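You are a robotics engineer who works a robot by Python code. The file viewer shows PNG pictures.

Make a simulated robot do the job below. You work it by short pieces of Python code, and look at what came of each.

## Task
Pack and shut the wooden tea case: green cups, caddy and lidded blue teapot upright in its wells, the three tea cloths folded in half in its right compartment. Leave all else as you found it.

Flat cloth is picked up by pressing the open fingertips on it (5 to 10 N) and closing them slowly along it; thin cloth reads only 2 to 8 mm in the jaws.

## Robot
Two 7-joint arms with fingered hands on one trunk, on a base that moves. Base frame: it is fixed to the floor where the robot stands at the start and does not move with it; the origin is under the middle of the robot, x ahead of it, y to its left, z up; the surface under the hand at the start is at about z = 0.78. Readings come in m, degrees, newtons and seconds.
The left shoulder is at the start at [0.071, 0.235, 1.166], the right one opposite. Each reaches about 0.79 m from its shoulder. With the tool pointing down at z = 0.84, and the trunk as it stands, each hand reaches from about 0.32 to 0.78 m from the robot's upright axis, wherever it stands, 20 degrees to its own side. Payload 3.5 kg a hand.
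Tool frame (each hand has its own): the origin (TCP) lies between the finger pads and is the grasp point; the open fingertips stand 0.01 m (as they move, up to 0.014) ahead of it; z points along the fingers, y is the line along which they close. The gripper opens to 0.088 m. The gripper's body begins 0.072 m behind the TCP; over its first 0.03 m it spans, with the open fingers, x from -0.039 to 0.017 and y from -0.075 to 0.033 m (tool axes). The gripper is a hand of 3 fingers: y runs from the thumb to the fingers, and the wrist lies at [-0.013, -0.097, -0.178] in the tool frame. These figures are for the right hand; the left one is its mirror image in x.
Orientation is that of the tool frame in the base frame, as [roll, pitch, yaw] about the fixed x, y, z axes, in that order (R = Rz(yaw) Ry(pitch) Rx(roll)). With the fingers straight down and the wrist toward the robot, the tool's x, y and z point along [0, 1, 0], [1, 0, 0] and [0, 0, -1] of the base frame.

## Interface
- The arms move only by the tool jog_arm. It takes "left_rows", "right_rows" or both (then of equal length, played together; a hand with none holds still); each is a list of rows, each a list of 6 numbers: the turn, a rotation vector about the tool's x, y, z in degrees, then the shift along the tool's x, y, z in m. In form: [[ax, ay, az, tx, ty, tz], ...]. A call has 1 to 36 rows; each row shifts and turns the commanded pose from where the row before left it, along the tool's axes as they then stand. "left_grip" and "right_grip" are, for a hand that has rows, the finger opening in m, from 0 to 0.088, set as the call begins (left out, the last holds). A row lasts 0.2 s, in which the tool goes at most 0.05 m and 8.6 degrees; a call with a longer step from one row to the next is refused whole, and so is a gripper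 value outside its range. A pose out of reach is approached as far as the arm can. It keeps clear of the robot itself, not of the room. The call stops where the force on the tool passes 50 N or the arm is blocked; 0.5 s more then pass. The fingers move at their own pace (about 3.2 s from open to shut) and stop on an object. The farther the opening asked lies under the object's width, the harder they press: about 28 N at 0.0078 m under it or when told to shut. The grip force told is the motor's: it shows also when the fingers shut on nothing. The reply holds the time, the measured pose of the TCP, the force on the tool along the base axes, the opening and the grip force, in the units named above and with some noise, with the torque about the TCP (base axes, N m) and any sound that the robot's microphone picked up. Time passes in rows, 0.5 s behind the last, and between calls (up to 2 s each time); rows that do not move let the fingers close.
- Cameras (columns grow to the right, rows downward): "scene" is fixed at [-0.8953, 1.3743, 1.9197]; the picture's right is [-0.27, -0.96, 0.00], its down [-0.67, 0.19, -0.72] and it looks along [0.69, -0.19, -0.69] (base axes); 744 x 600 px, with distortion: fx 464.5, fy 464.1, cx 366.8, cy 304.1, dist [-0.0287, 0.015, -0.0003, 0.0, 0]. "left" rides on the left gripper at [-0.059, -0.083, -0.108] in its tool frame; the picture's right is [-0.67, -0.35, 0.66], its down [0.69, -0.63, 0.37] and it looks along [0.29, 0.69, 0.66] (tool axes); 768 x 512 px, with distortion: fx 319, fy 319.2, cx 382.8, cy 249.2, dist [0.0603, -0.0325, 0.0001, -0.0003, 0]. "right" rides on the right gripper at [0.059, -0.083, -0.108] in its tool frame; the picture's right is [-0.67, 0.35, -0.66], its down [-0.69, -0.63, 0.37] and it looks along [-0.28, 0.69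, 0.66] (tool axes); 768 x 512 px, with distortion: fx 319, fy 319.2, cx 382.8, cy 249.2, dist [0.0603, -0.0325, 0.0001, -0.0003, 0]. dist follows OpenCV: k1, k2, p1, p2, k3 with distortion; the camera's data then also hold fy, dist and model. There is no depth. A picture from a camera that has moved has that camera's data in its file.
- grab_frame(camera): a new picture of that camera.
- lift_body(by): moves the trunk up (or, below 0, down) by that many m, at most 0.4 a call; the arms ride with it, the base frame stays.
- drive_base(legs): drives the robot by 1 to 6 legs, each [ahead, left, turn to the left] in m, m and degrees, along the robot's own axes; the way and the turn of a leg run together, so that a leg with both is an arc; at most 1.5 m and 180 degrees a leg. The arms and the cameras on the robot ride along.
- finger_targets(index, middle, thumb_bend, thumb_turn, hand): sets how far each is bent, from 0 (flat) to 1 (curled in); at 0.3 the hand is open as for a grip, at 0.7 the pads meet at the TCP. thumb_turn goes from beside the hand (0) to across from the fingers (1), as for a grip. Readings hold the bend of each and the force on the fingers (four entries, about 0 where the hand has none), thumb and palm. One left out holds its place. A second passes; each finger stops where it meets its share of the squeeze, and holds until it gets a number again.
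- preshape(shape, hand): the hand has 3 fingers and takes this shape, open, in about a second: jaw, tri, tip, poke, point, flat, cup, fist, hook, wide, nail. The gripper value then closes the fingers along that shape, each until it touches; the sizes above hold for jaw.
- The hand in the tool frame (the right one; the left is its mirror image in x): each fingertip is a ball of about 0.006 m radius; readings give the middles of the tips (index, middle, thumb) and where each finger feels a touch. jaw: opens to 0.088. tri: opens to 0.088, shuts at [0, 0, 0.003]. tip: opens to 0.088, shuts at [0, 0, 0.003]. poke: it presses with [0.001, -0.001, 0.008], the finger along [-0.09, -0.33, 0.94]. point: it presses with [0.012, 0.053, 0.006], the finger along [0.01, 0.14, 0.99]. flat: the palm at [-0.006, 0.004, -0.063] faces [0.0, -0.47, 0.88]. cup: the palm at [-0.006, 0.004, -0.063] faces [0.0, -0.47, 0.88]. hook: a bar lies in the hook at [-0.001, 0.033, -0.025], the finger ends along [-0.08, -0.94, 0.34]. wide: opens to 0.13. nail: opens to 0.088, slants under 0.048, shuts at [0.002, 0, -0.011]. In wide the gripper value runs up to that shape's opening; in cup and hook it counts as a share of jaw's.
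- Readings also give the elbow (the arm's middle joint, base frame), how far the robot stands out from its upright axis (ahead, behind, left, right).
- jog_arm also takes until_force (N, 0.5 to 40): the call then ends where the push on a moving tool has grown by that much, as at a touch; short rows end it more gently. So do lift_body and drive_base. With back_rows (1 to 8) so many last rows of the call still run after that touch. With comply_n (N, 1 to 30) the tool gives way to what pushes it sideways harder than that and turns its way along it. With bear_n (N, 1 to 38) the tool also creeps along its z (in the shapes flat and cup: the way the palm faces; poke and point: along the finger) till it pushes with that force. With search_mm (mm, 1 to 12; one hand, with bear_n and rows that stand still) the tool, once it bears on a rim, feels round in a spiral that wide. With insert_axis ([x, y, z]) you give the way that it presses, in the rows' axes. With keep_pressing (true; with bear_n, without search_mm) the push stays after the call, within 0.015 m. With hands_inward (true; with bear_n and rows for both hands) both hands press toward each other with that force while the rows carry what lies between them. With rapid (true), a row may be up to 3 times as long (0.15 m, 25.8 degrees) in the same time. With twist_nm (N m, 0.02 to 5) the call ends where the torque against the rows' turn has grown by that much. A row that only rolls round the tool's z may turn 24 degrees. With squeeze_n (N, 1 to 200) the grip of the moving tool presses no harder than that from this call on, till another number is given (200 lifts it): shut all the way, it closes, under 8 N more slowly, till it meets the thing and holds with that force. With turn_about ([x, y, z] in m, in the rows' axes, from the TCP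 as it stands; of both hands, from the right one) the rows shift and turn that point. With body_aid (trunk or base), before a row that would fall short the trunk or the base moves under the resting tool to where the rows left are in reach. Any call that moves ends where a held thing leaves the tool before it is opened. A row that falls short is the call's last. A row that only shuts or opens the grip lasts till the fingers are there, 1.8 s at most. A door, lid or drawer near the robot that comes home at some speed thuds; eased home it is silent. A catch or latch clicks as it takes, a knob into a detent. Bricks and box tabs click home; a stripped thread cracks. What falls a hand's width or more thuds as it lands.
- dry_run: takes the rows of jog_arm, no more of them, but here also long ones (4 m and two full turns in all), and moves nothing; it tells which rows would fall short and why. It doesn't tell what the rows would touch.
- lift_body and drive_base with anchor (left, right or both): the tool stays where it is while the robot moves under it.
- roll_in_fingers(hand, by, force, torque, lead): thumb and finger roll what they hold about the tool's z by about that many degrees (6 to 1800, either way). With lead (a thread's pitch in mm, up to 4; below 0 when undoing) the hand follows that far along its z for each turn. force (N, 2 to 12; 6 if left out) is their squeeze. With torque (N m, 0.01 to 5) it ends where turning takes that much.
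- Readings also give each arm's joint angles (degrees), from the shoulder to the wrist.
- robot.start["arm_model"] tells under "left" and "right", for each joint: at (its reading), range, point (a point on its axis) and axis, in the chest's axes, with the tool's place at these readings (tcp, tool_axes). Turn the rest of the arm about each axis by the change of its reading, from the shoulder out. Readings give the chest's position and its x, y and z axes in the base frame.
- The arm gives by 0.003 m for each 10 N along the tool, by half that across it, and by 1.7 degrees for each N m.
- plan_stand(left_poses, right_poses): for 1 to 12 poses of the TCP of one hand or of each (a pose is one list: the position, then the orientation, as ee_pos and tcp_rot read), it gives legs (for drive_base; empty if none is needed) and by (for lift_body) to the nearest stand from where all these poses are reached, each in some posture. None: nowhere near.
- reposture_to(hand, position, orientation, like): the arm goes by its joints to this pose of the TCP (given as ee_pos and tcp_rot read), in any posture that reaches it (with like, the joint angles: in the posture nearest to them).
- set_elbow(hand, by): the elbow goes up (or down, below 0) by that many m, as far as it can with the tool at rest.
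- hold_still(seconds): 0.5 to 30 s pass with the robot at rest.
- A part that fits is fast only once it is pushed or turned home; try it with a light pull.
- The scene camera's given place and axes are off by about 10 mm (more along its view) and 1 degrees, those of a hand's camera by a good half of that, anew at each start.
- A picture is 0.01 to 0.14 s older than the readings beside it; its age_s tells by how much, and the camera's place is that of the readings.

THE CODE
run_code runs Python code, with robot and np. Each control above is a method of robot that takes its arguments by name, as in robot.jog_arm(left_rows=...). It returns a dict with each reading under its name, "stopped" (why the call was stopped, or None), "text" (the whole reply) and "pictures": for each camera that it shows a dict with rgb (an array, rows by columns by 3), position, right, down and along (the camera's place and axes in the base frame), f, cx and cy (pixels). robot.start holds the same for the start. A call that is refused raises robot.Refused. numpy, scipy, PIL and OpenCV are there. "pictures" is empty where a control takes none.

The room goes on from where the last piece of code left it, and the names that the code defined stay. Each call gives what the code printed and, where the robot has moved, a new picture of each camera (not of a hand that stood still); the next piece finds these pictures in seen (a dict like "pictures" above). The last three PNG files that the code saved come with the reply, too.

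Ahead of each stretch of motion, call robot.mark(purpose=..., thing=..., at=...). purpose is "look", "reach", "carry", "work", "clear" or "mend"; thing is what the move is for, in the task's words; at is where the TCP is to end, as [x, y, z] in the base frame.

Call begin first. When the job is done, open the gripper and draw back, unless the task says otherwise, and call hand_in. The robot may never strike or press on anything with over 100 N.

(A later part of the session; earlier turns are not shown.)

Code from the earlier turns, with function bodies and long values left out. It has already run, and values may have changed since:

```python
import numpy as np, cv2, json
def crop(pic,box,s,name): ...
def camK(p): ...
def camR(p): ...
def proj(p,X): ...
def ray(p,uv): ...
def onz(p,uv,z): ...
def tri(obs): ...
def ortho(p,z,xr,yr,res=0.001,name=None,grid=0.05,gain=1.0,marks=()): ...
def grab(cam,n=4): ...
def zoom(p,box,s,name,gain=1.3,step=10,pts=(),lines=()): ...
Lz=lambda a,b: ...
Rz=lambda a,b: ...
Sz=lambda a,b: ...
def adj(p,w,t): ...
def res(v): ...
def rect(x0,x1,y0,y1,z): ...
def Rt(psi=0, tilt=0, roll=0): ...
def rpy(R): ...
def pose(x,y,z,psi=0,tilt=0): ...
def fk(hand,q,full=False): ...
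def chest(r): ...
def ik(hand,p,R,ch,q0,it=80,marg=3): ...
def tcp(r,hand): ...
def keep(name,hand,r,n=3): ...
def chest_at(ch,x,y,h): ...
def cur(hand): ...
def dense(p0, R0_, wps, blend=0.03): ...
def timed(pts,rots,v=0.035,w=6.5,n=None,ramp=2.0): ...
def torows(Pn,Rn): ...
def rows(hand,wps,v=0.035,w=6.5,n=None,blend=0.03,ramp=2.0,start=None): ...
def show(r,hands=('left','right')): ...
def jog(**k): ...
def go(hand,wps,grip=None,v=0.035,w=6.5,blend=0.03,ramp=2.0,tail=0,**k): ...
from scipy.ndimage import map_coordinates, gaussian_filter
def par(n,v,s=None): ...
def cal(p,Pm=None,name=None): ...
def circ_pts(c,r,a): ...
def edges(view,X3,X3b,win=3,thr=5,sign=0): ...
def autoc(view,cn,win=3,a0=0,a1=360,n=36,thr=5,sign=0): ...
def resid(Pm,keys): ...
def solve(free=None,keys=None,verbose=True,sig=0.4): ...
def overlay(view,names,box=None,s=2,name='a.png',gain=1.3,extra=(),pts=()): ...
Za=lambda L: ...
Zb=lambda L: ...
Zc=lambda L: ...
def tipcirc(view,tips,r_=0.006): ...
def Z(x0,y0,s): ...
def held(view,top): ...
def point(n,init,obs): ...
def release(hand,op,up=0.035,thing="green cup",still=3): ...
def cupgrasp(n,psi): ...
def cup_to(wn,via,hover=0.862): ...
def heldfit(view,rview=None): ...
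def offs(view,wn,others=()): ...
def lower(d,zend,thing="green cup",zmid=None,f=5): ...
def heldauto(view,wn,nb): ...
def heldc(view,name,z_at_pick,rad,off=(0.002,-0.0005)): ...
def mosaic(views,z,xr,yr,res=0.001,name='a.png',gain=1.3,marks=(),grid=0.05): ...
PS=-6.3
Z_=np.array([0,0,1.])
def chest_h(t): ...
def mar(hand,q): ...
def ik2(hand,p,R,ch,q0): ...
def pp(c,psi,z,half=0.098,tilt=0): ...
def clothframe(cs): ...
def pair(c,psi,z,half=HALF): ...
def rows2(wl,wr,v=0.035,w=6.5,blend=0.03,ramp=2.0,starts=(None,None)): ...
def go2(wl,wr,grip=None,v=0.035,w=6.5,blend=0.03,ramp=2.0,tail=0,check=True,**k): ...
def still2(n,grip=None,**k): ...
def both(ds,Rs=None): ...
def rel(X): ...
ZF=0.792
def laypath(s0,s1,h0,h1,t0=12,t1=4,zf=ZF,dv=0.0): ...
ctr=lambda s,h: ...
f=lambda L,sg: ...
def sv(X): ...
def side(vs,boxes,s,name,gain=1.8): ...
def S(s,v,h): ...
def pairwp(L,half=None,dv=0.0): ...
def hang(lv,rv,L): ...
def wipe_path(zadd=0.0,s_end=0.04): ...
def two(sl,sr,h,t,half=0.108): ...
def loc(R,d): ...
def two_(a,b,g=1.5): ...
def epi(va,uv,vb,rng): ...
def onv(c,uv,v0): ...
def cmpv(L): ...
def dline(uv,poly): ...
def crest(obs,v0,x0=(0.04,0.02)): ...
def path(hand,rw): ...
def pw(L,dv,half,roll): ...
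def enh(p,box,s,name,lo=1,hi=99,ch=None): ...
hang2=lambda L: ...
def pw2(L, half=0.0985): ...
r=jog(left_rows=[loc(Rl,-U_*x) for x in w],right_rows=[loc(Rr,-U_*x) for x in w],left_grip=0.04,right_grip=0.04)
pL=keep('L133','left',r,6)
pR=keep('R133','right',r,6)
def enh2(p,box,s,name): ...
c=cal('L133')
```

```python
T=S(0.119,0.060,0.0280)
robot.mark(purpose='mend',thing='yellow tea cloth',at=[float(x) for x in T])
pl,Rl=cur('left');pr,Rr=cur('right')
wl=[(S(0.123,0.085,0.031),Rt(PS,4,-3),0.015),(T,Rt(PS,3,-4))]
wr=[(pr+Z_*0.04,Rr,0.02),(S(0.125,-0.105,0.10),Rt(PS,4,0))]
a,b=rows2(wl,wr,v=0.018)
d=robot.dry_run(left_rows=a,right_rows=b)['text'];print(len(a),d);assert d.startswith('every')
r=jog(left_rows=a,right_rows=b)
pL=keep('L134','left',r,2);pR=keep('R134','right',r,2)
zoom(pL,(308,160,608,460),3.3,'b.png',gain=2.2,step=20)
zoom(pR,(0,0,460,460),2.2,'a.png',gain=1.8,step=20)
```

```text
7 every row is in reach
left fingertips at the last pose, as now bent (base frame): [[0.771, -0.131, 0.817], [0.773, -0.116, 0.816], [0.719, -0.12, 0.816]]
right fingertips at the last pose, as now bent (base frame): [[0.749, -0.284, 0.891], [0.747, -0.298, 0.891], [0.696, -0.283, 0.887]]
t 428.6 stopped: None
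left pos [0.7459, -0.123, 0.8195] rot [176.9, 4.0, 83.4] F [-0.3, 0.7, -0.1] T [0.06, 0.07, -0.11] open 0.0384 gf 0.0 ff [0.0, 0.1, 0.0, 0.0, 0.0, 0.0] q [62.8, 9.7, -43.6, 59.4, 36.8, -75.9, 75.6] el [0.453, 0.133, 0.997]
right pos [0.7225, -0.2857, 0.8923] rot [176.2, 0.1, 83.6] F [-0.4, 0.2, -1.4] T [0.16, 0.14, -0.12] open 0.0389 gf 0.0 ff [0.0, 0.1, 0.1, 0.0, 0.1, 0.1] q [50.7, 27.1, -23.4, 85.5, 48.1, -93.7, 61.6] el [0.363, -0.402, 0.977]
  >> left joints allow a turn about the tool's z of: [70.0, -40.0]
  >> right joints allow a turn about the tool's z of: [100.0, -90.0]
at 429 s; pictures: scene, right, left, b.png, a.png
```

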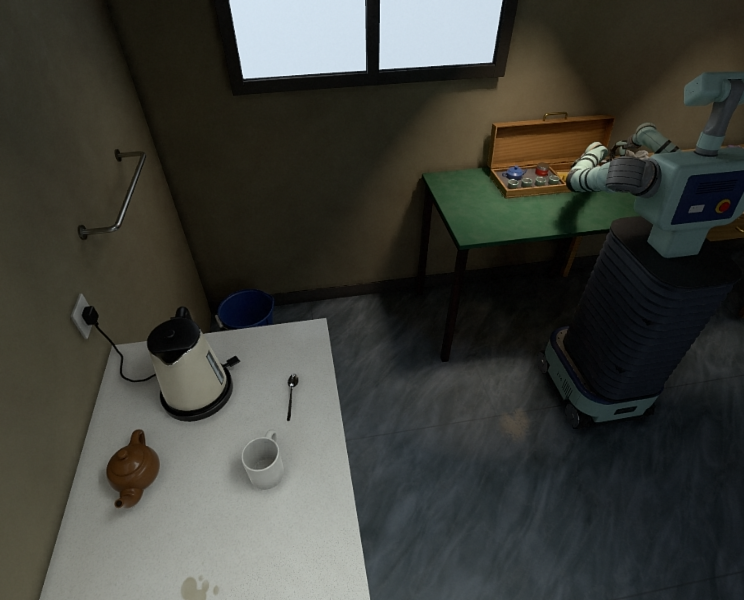

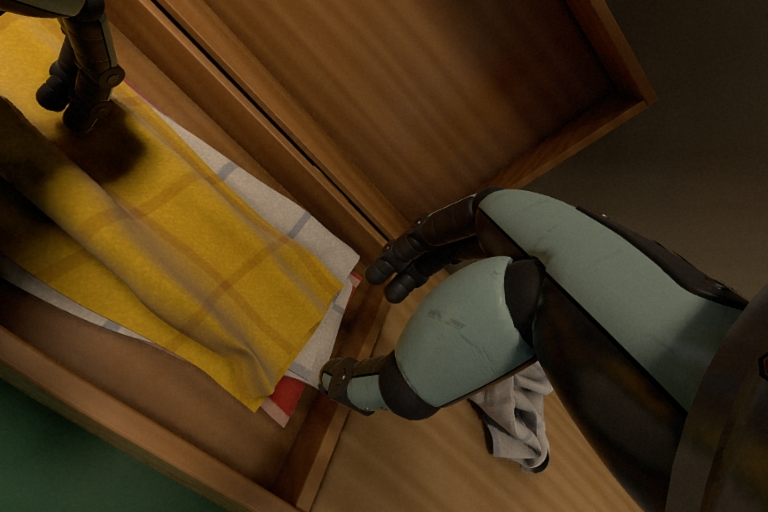

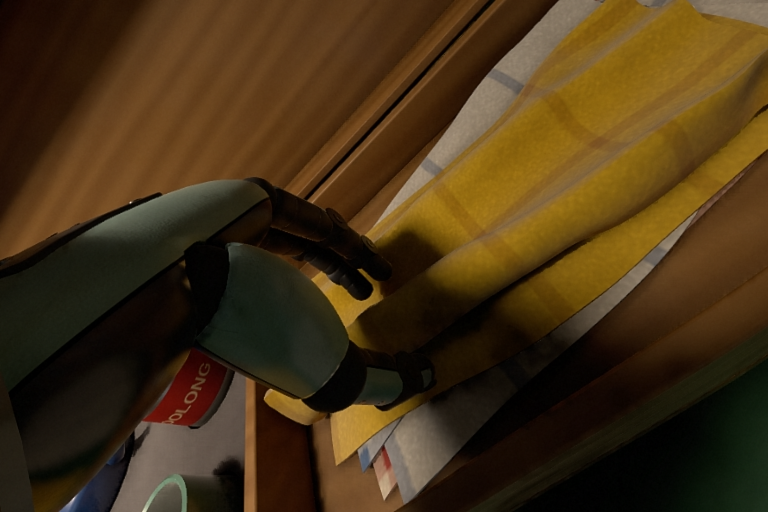

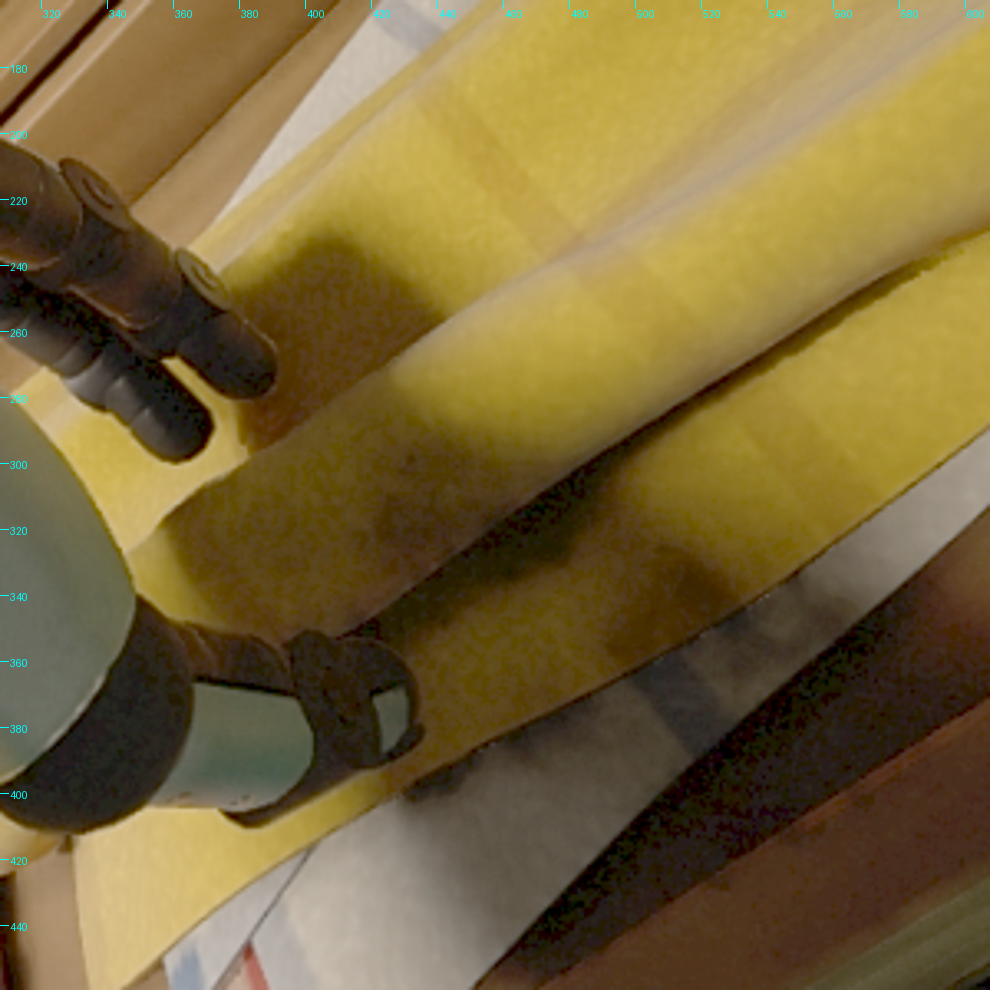

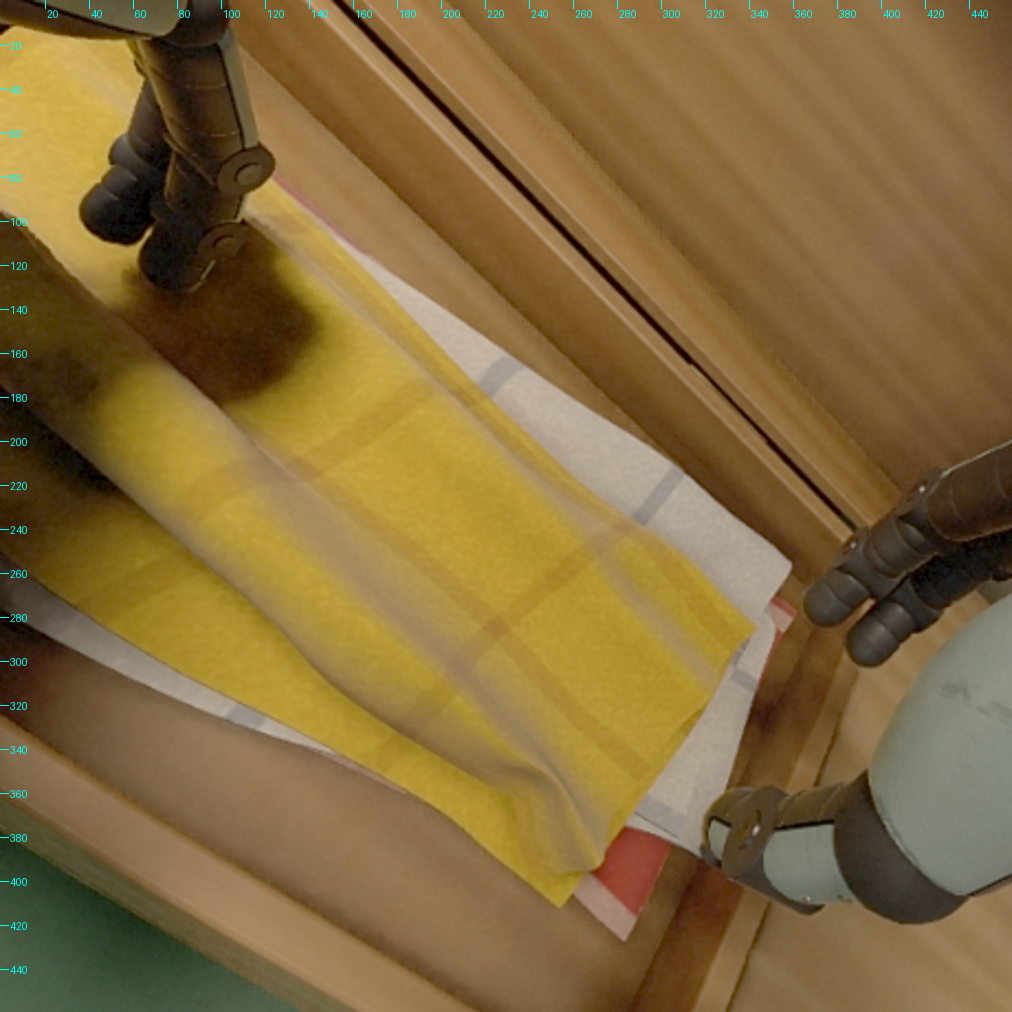

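```python
pl,Rl=cur('left')
r=jog(left_rows=[loc(Rl,-Z_*0.001)]*2+[[0]*6]*7,left_grip=0.0015,squeeze_n=10)
print(r['left_fingertips'])
r=go('left',[(S(0.120,0.058,0.048),Rt(PS,6,-2))],v=0.008)
print(r['left_fingertips'])
pL=keep('L135','left',r,3);pR=keep('R135','right',r,3)
zoom(pL,(250,100,700,512),2.4,'b.png',gain=2.2,step=20)
zoom(pR,(0,0,460,460),2.2,'a.png',gain=1.8,step=20)
```

```text
t 430.8 stopped: None
left pos [0.7455, -0.1232, 0.818] rot [177.4, 4.2, 83.4] F [-0.9, -0.9, 0.6] T [0.25, 0.05, -0.06] open 0.0 gf 10.1 ff [0.0, 0.0, 0.1, 0.0, 0.0, 0.0] q [62.9, 9.6, -43.5, 59.0, 37.3, -75.7, 75.2] el [0.453, 0.133, 0.997]
  >> left_mean force: [-1.12, -0.61, 0.71]
  >> right_mean force: [-0.38, 0.28, -1.45]
  >> left joints allow a turn about the tool's z of: [70.0, -40.0]
[[-0.007, 0.0005, 0.0029], [0.0091, 0.0005, 0.0041], [0.0008, -0.0078, 0.004]]
t 432.2 stopped: None
left pos [0.7445, -0.1242, 0.8401] rot [174.2, 2.1, 83.2] F [-0.2, -0.5, 0.8] T [0.2, 0.02, -0.16] open 0.0 gf 10.0 ff [0.0, 0.1, 0.0, 0.1, 0.1, 0.0] q [62.7, 10.1, -43.4, 64.0, 34.9, -80.4, 77.8] el [0.453, 0.136, 0.997]
  >> left joints allow a turn about the tool's z of: [80.0, -30.0]
[[-0.0077, -0.0015, 0.0018], [0.0083, 0.0014, 0.0033], [0.0011, -0.0086, 0.0046]]
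at 432 s; pictures: scene, left, b.png, a.png
```

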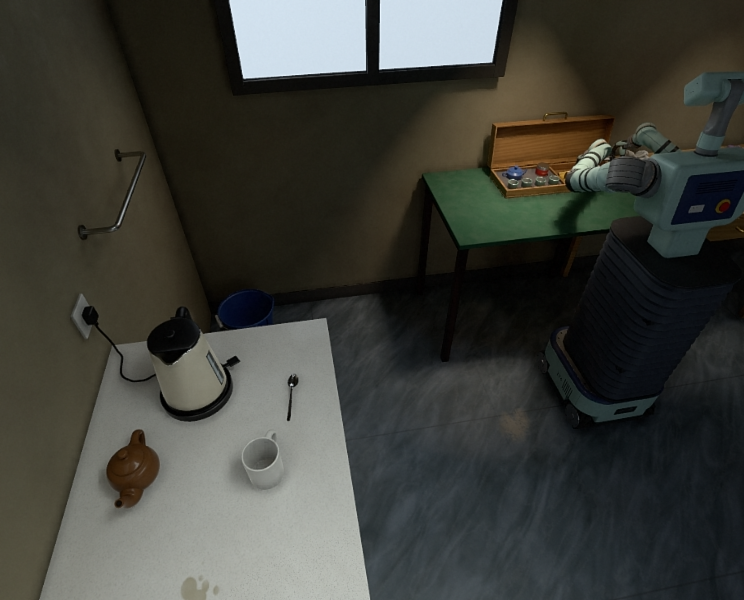

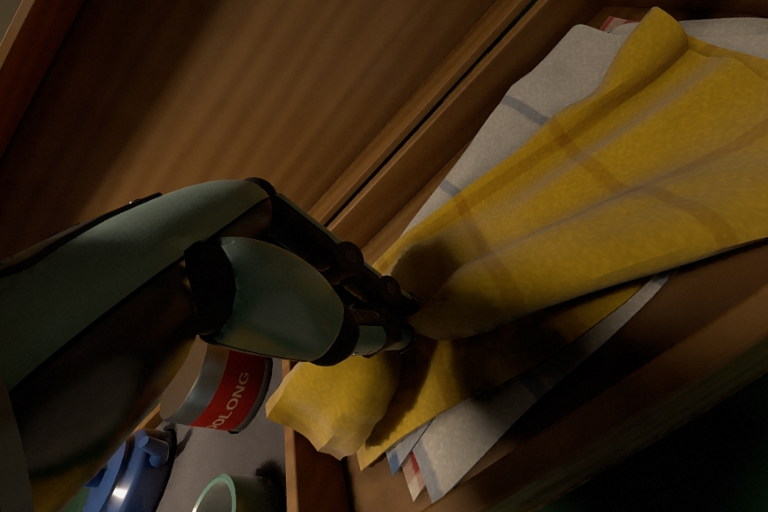

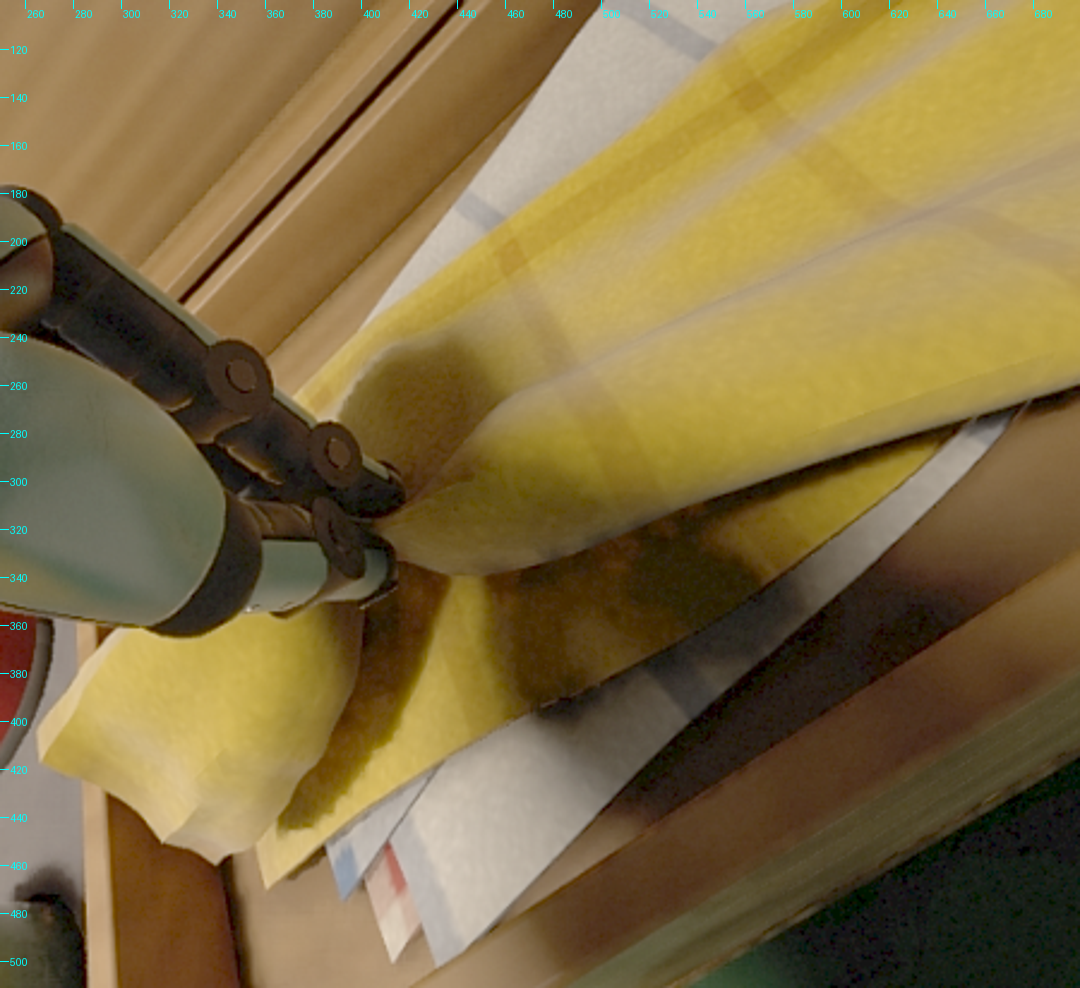

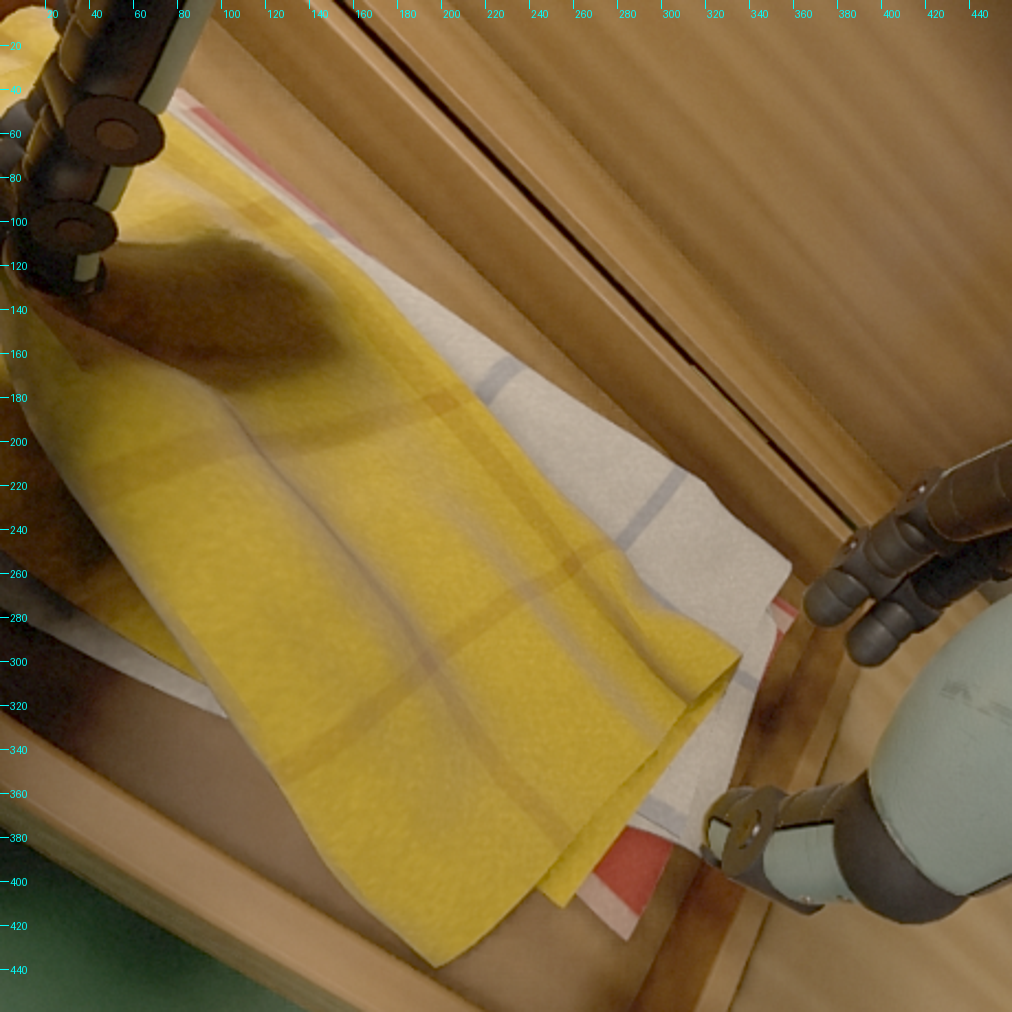

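```python
mosaic(['L135','R135'],ZF+0.010,(0.64,0.88),(-0.36,0.0),res=0.0003,name='c.png',gain=1.8)
enh2(pL,(250,0,768,512),2.0,'a.png');enh2(pR,(0,0,400,460),2.2,'b.png')
c=cal('R135')
for n,uv in [('UR',(197,438)),('LR',(255,411)),('fold R',(335,296)),('edge rs',(128,352))]:print(n,[sv(onz(c,uv,ZF+h)[0]).tolist() for h in(0.003,0.01)])
```

```text
UR [[0.173, -0.096, 0.003], [0.174, -0.094, 0.01]]
LR [[0.15, -0.115, 0.003], [0.152, -0.112, 0.01]]
fold R [[0.052, -0.121, 0.003], [0.057, -0.119, 0.01]]
edge rs [[0.159, -0.043, 0.003], [0.161, -0.044, 0.01]]
at 432 s; pictures: c.png, a.png, b.png
```

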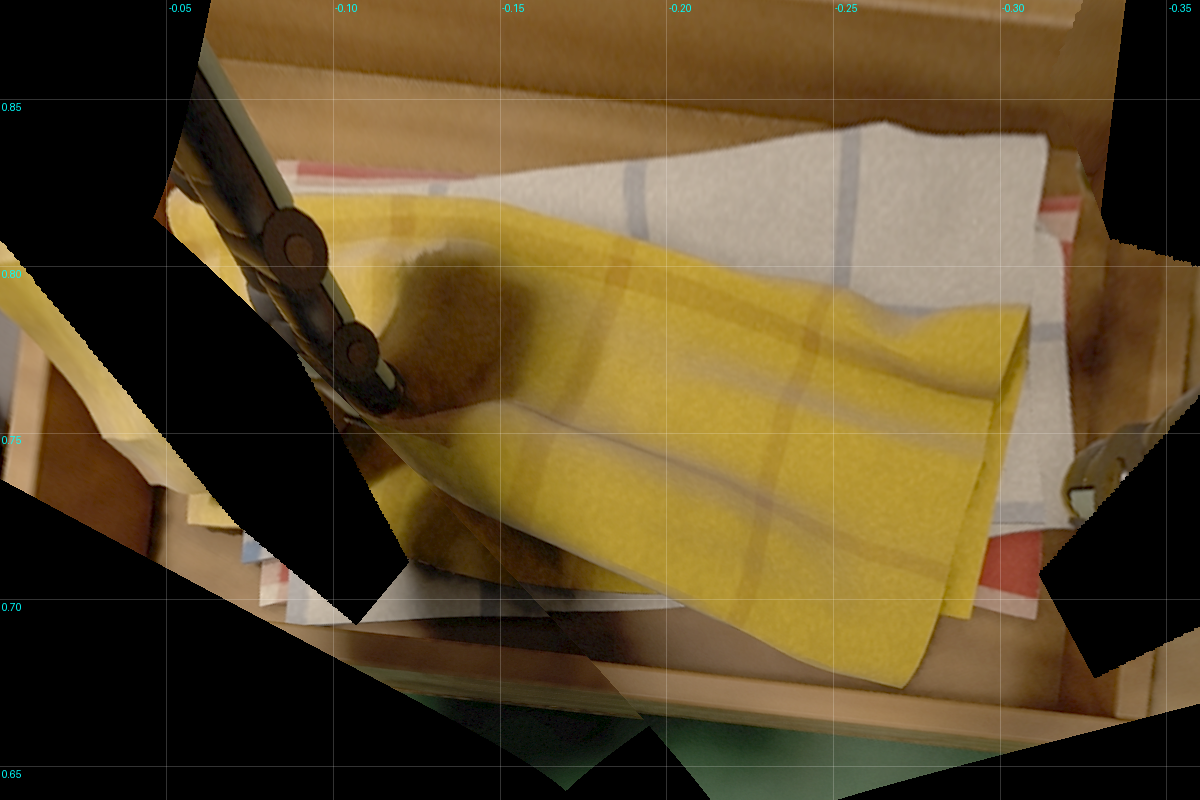

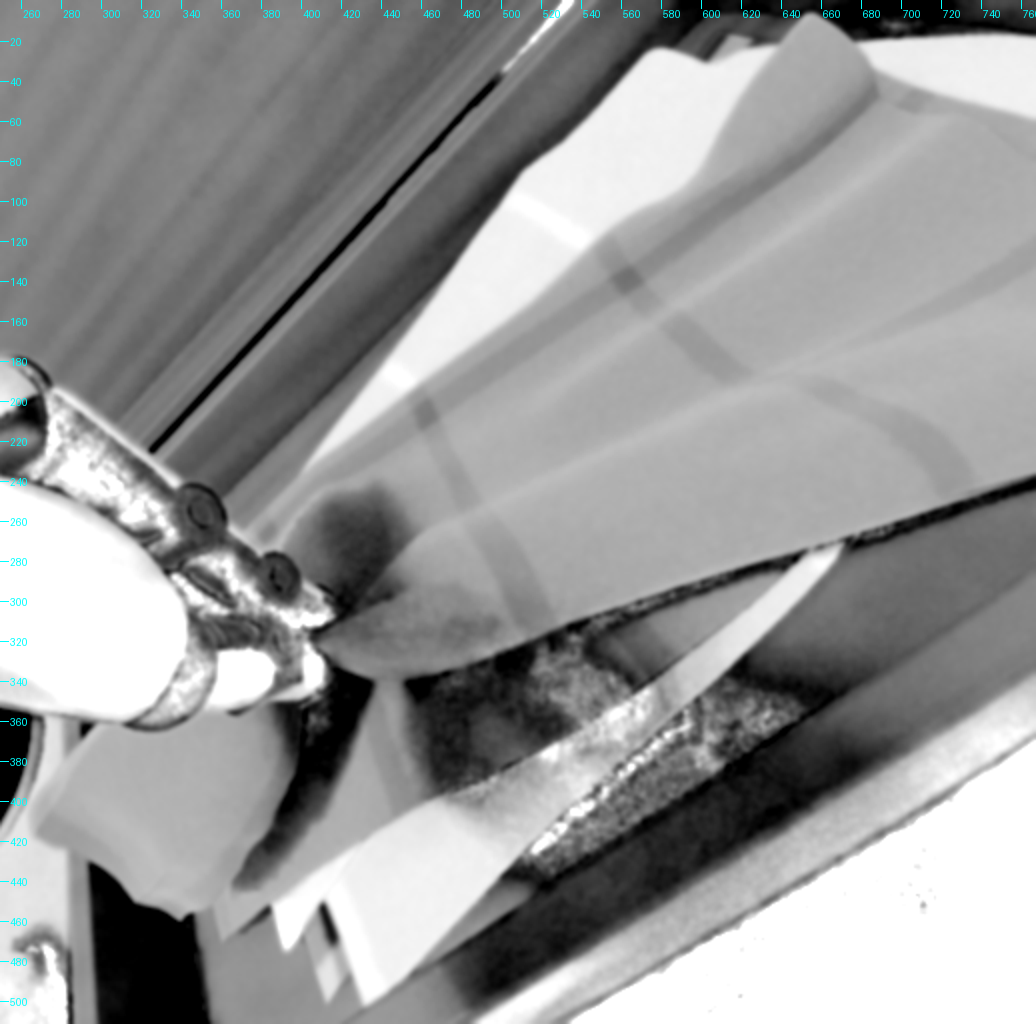

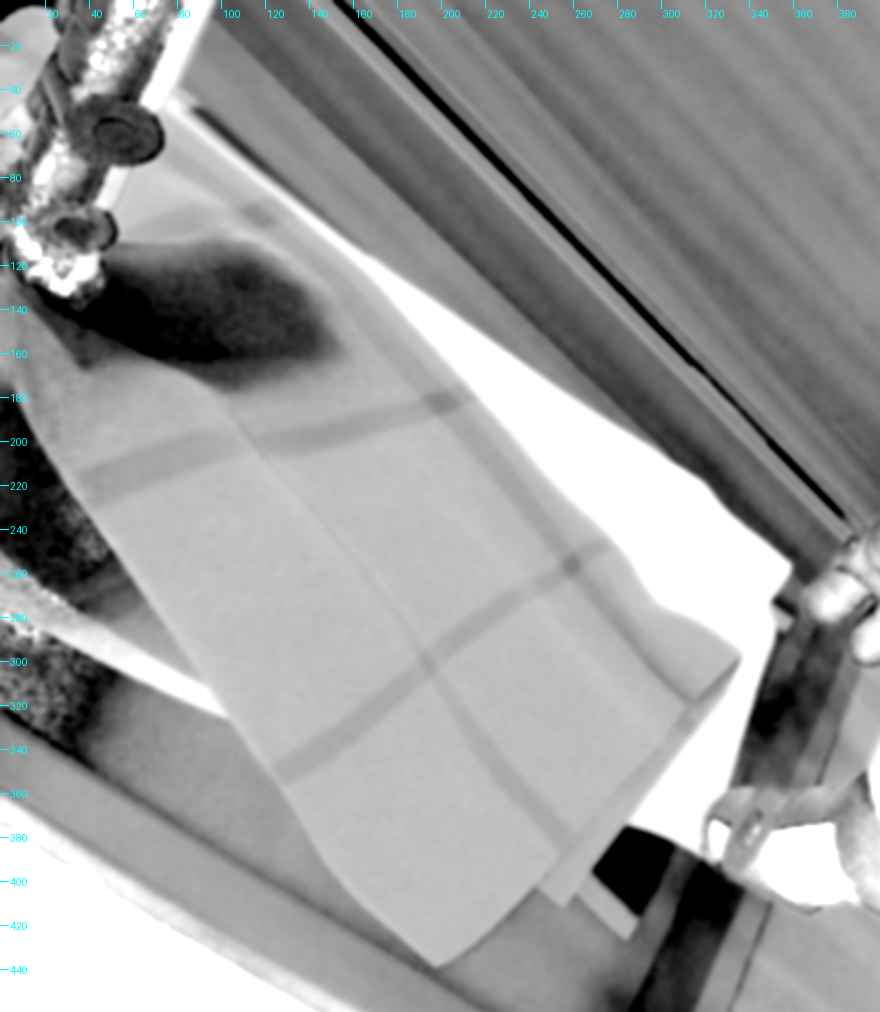

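```python
hang('L135','R135',[('mid: half cross',(462,203),(198,182)),('mid: q1',(490,255),(110,200)),('mid: front',(517,315),(38,222)),('rs: fold',(549,122),(275,247)),('rs: half cross',(562,138),(258,257)),('rs: q1',(635,188),(195,298)),('rs: front',(728,243),(128,352)),('fold corner',(657,7),(335,296)),('half @ side',(688,40),(312,318))])
print(r['left_fingertips'],r['left_bend'])
zoom(pR,(60,270,300,450),4.5,'a.png',gain=1.6,step=20)
zoom(pL,(520,0,768,330),3.2,'b.png',gain=2.0,step=20)
```

```text
mid: half cross [0.067 0.002 0.018] 0.4
mid: q1 [0.121 0.01  0.035] 2.7
mid: front [0.145 0.018 0.028] 3.8
rs: fold [ 0.063 -0.06   0.013] 0.1
rs: half cross [ 0.076 -0.056  0.011] 0.4
rs: q1 [ 0.126 -0.048  0.014] 3.8
rs: front [ 0.163 -0.044  0.018] 2.4
fold corner [ 0.076 -0.111  0.033] 3.9
half @ side [ 0.091 -0.109  0.019] 1.1
[[-0.0077, -0.0015, 0.0018], [0.0083, 0.0014, 0.0033], [0.0011, -0.0086, 0.0046]] [0.71, 0.71, 0.7, 1.0]
at 432 s; pictures: a.png, b.png
```

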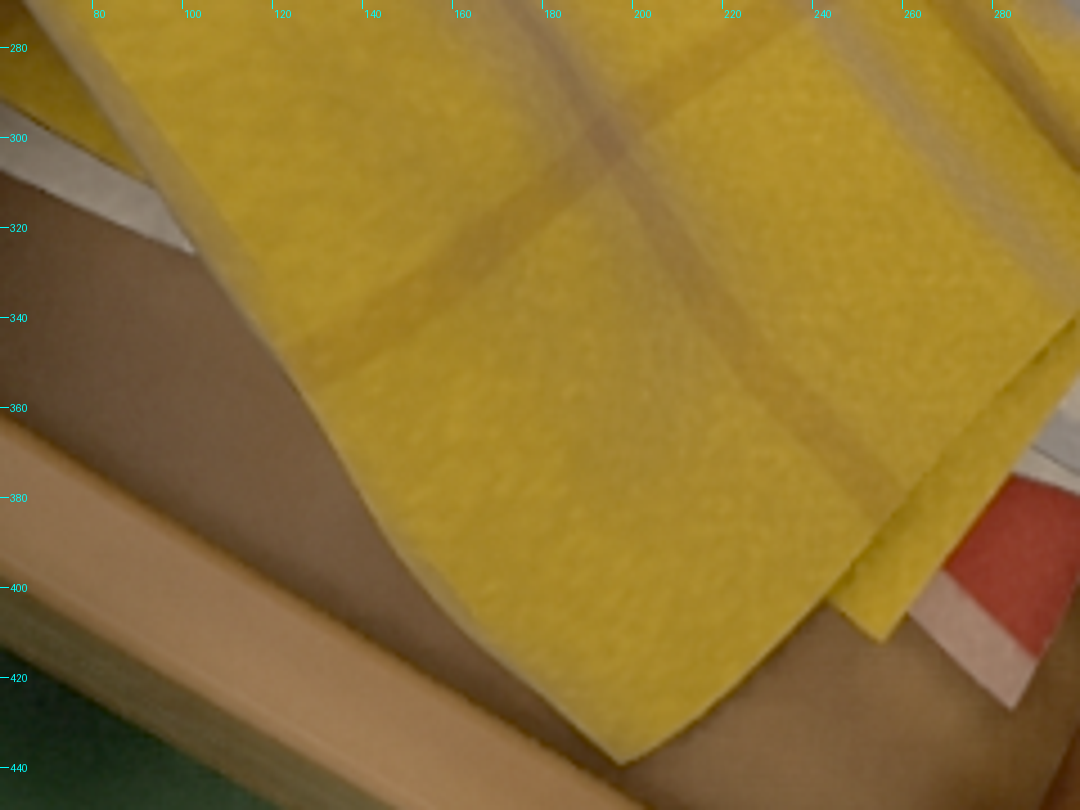

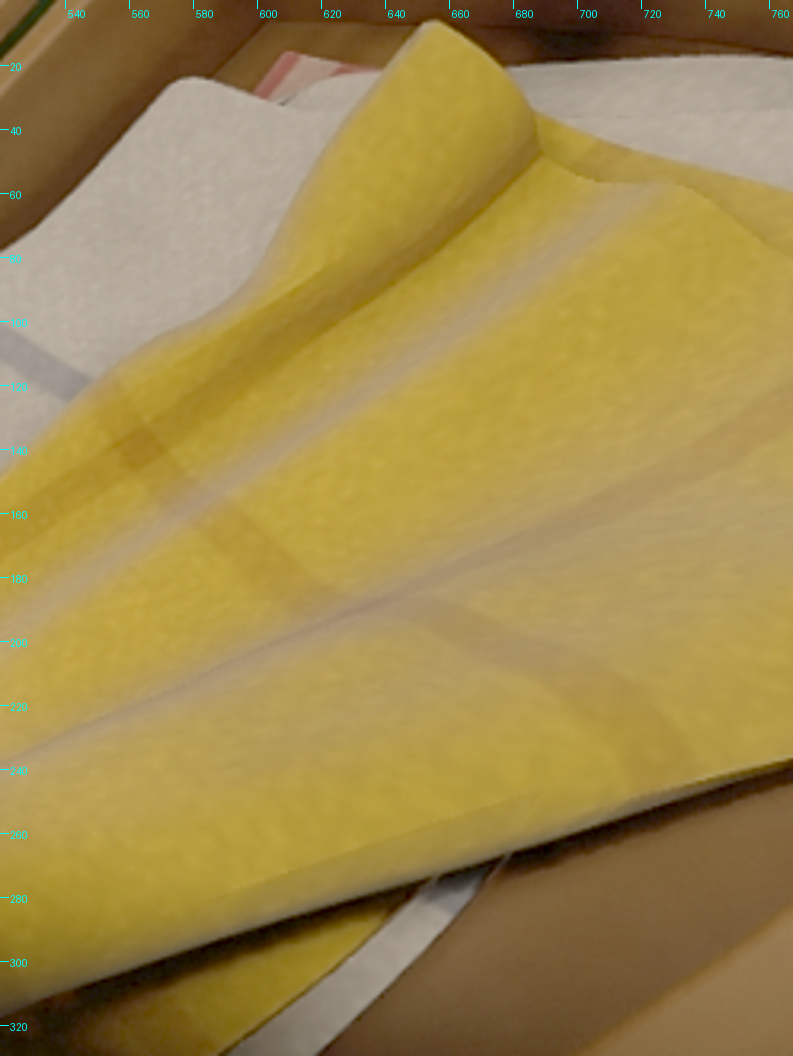

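```python
robot.mark(purpose='mend',thing='yellow tea cloth',at=[float(x) for x in S(0.106,0.054,0.046)])
a=rows('left',[(S(0.106,0.055,0.046),Rt(PS+14,6,-2))],v=0.005,w=2.5)
d=robot.dry_run(left_rows=a)['text'];print(len(a),d);assert d.startswith('every')
r=jog(left_rows=a)
pL=keep('L136','left',r,3);pR=keep('R136','right',r,3)
mosaic(['L136','R136'],ZF+0.010,(0.64,0.88),(-0.36,0.0),res=0.0003,name='c.png',gain=1.8)
zoom(pL,(250,0,768,512),2.0,'b.png',gain=2.0,step=20)
zoom(pR,(0,0,460,460),2.2,'a.png',gain=1.8,step=20)
```

```text
8 every row is in reach
left fingertips at the last pose, as now bent (base frame): [[0.758, -0.136, 0.836], [0.759, -0.12, 0.834], [0.75, -0.128, 0.833]]
t 434.9 stopped: None
left pos [0.759, -0.1279, 0.8382] rot [173.7, 2.1, 97.7] F [1.0, -1.8, 1.6] T [0.36, 0.25, 0.04] open 0.0 gf 9.1 ff [0.0, 0.1, 0.0, 0.0, 0.0, 0.1] q [66.9, 3.2, -41.2, 51.9, 28.1, -85.2, 91.8] el [0.451, 0.095, 1.011]
  >> left joints allow a turn about the tool's z of: [80.0, -10.0]
at 435 s; pictures: scene, left, c.png, b.png, a.png
```

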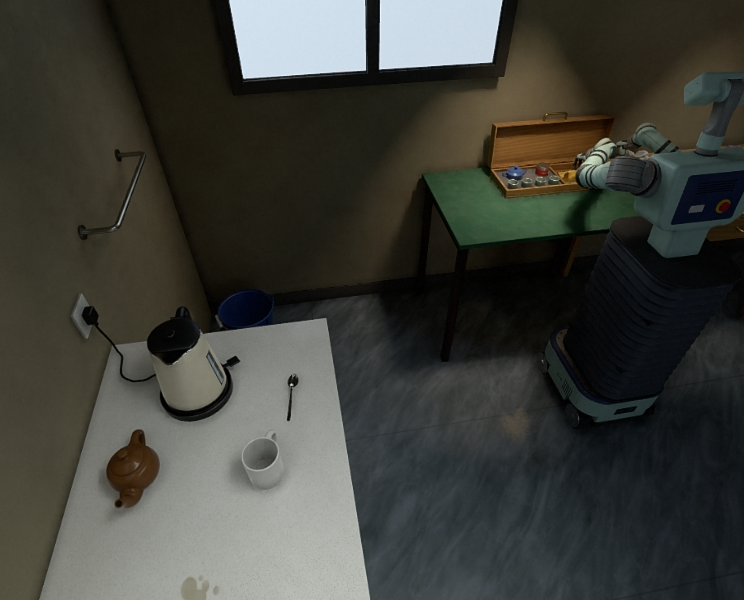

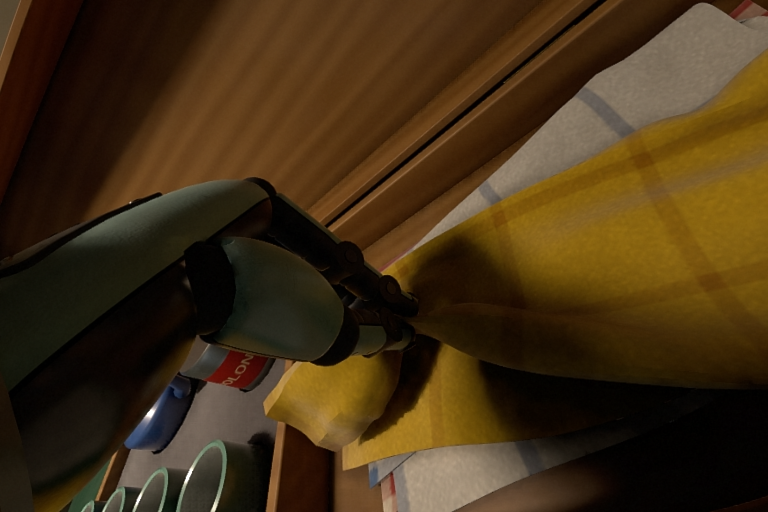

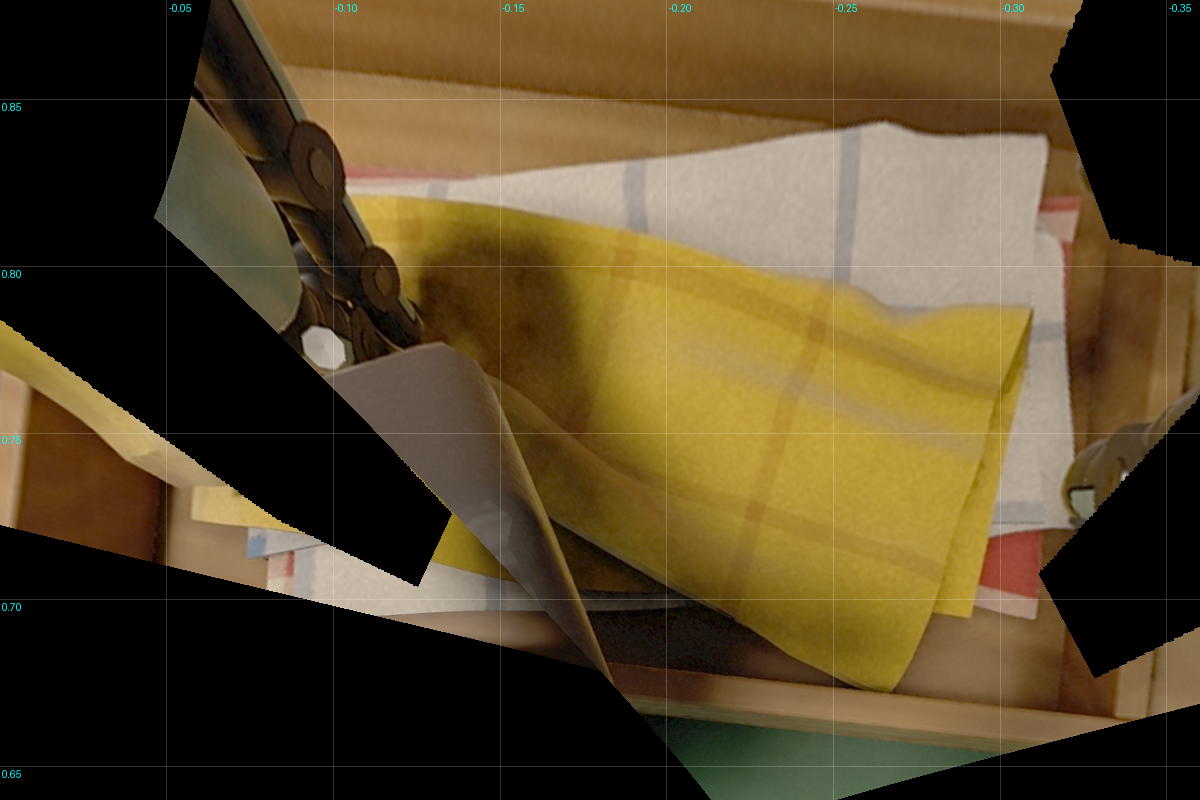

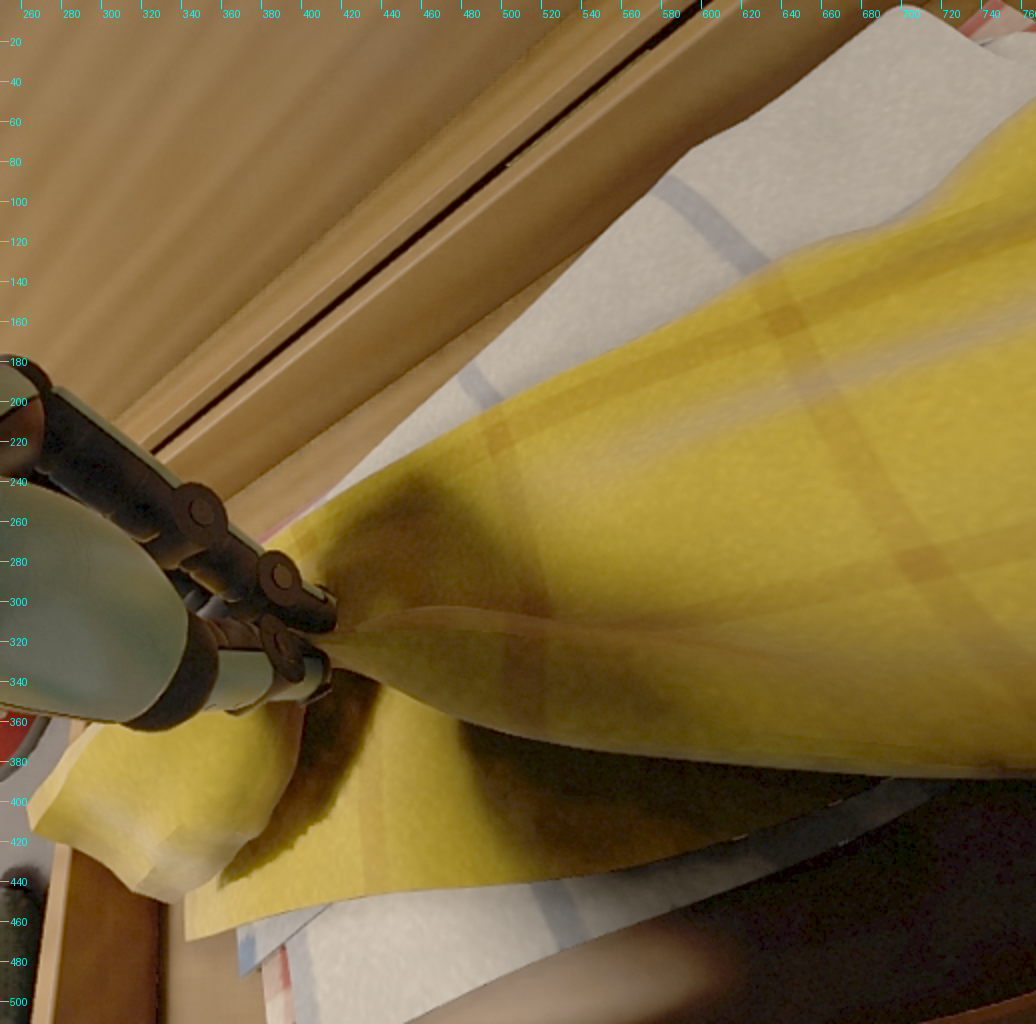

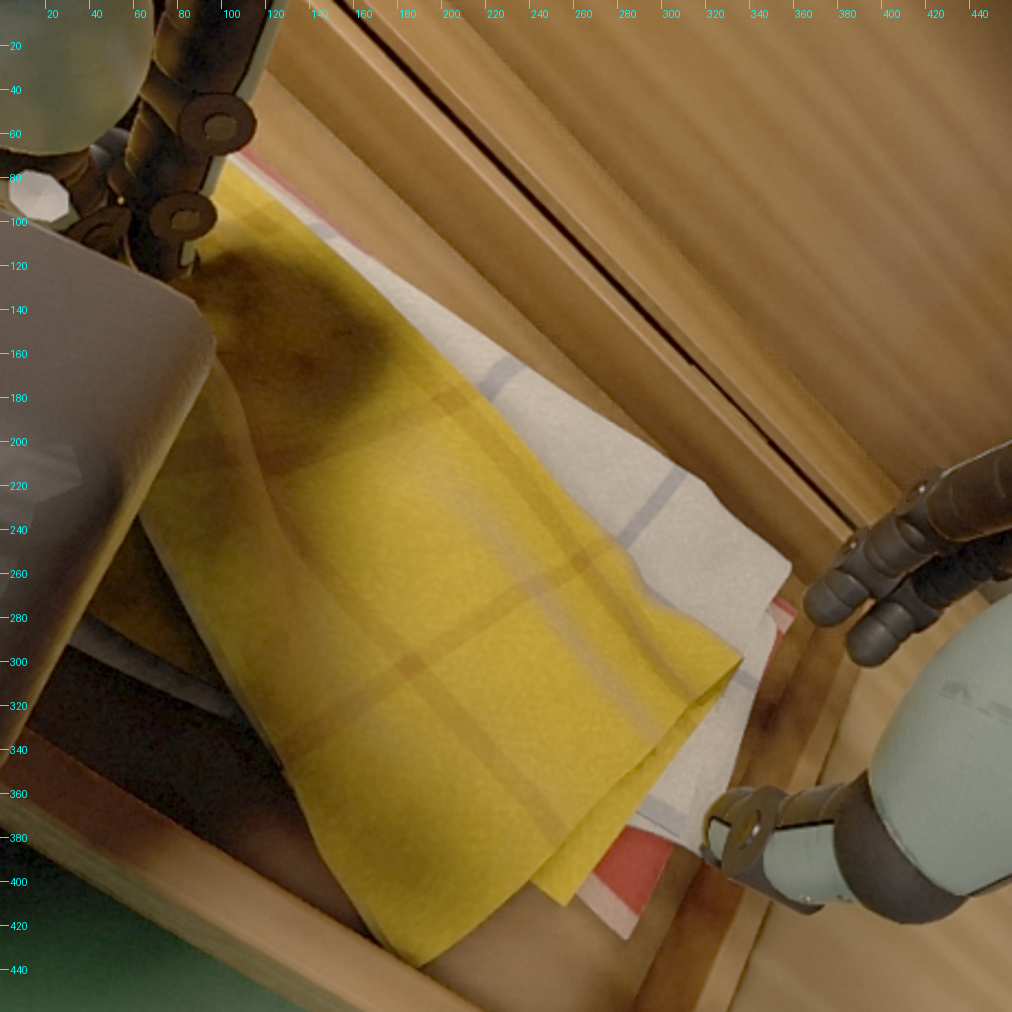

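```python
RR=Rt(PS,-6,0);tipF=np.array([-0.002,0.041,0.003])
F0=S(0.1705,-0.076,0.034);TR=F0-RR@tipF
robot.mark(purpose='mend',thing='yellow tea cloth',at=[float(x) for x in TR])
wl=[(S(0.110,0.056,0.044),Rt(PS+2,6,-4))]
wr=[(TR+Z_*0.03,RR,0.015),(TR,RR)]
a,b=rows2(wl,wr,v=0.02,w=3.5)
d=robot.dry_run(left_rows=a,right_rows=b)['text'];print(len(a),d);assert d.startswith('every')
r=jog(left_rows=a,right_rows=b,right_grip=0.07)
p,R=cur('right');print([sv(p+R@np.array(t)).tolist() for t in r['right_fingertips']])
pL=keep('L137','left',r,3);pR=keep('R137','right',r,3)
zoom(pL,(250,0,768,512),2.0,'b.png',gain=2.0,step=20)
zoom(pR,(150,80,470,400),3.2,'a.png',gain=1.8,step=20)
```

```text
9 every row is in reach
left fingertips at the last pose, as now bent (base frame): [[0.752, -0.136, 0.834], [0.756, -0.12, 0.831], [0.746, -0.126, 0.831]]
right fingertips at the last pose, as now bent (base frame): [[0.665, -0.244, 0.827], [0.664, -0.258, 0.827], [0.613, -0.243, 0.833]]
t 437.2 stopped: None
left pos [0.7546, -0.1275, 0.8353] rot [174.1, 3.8, 85.5] F [0.5, -1.7, 1.1] T [0.35, 0.13, 0.03] open 0.0 gf 9.8 ff [0.0, 0.0, 0.1, 0.0, 0.0, 0.0] q [63.7, 8.4, -42.3, 59.1, 32.9, -77.1, 78.4] el [0.453, 0.126, 1.0]
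right pos [0.6388, -0.2463, 0.8327] rot [-173.8, 0.2, 84.1] F [-1.2, 0.6, 2.2] T [0.2, -0.09, 0.15] open 0.0708 gf 0.0 ff [0.0, 0.0, 0.0, 0.0, 0.0, 0.0] q [41.1, 24.0, -26.4, 96.4, 52.7, -107.0, 71.7] el [0.324, -0.393, 0.935]
  >> left joints allow a turn about the tool's z of: [70.0, -40.0]
  >> right joints allow a turn about the tool's z of: [30.0, -120.0]
[[0.174, -0.07, 0.033], [0.171, -0.084, 0.034], [0.254, -0.075, 0.042]]
at 437 s; pictures: scene, right, left, b.png, a.png
```

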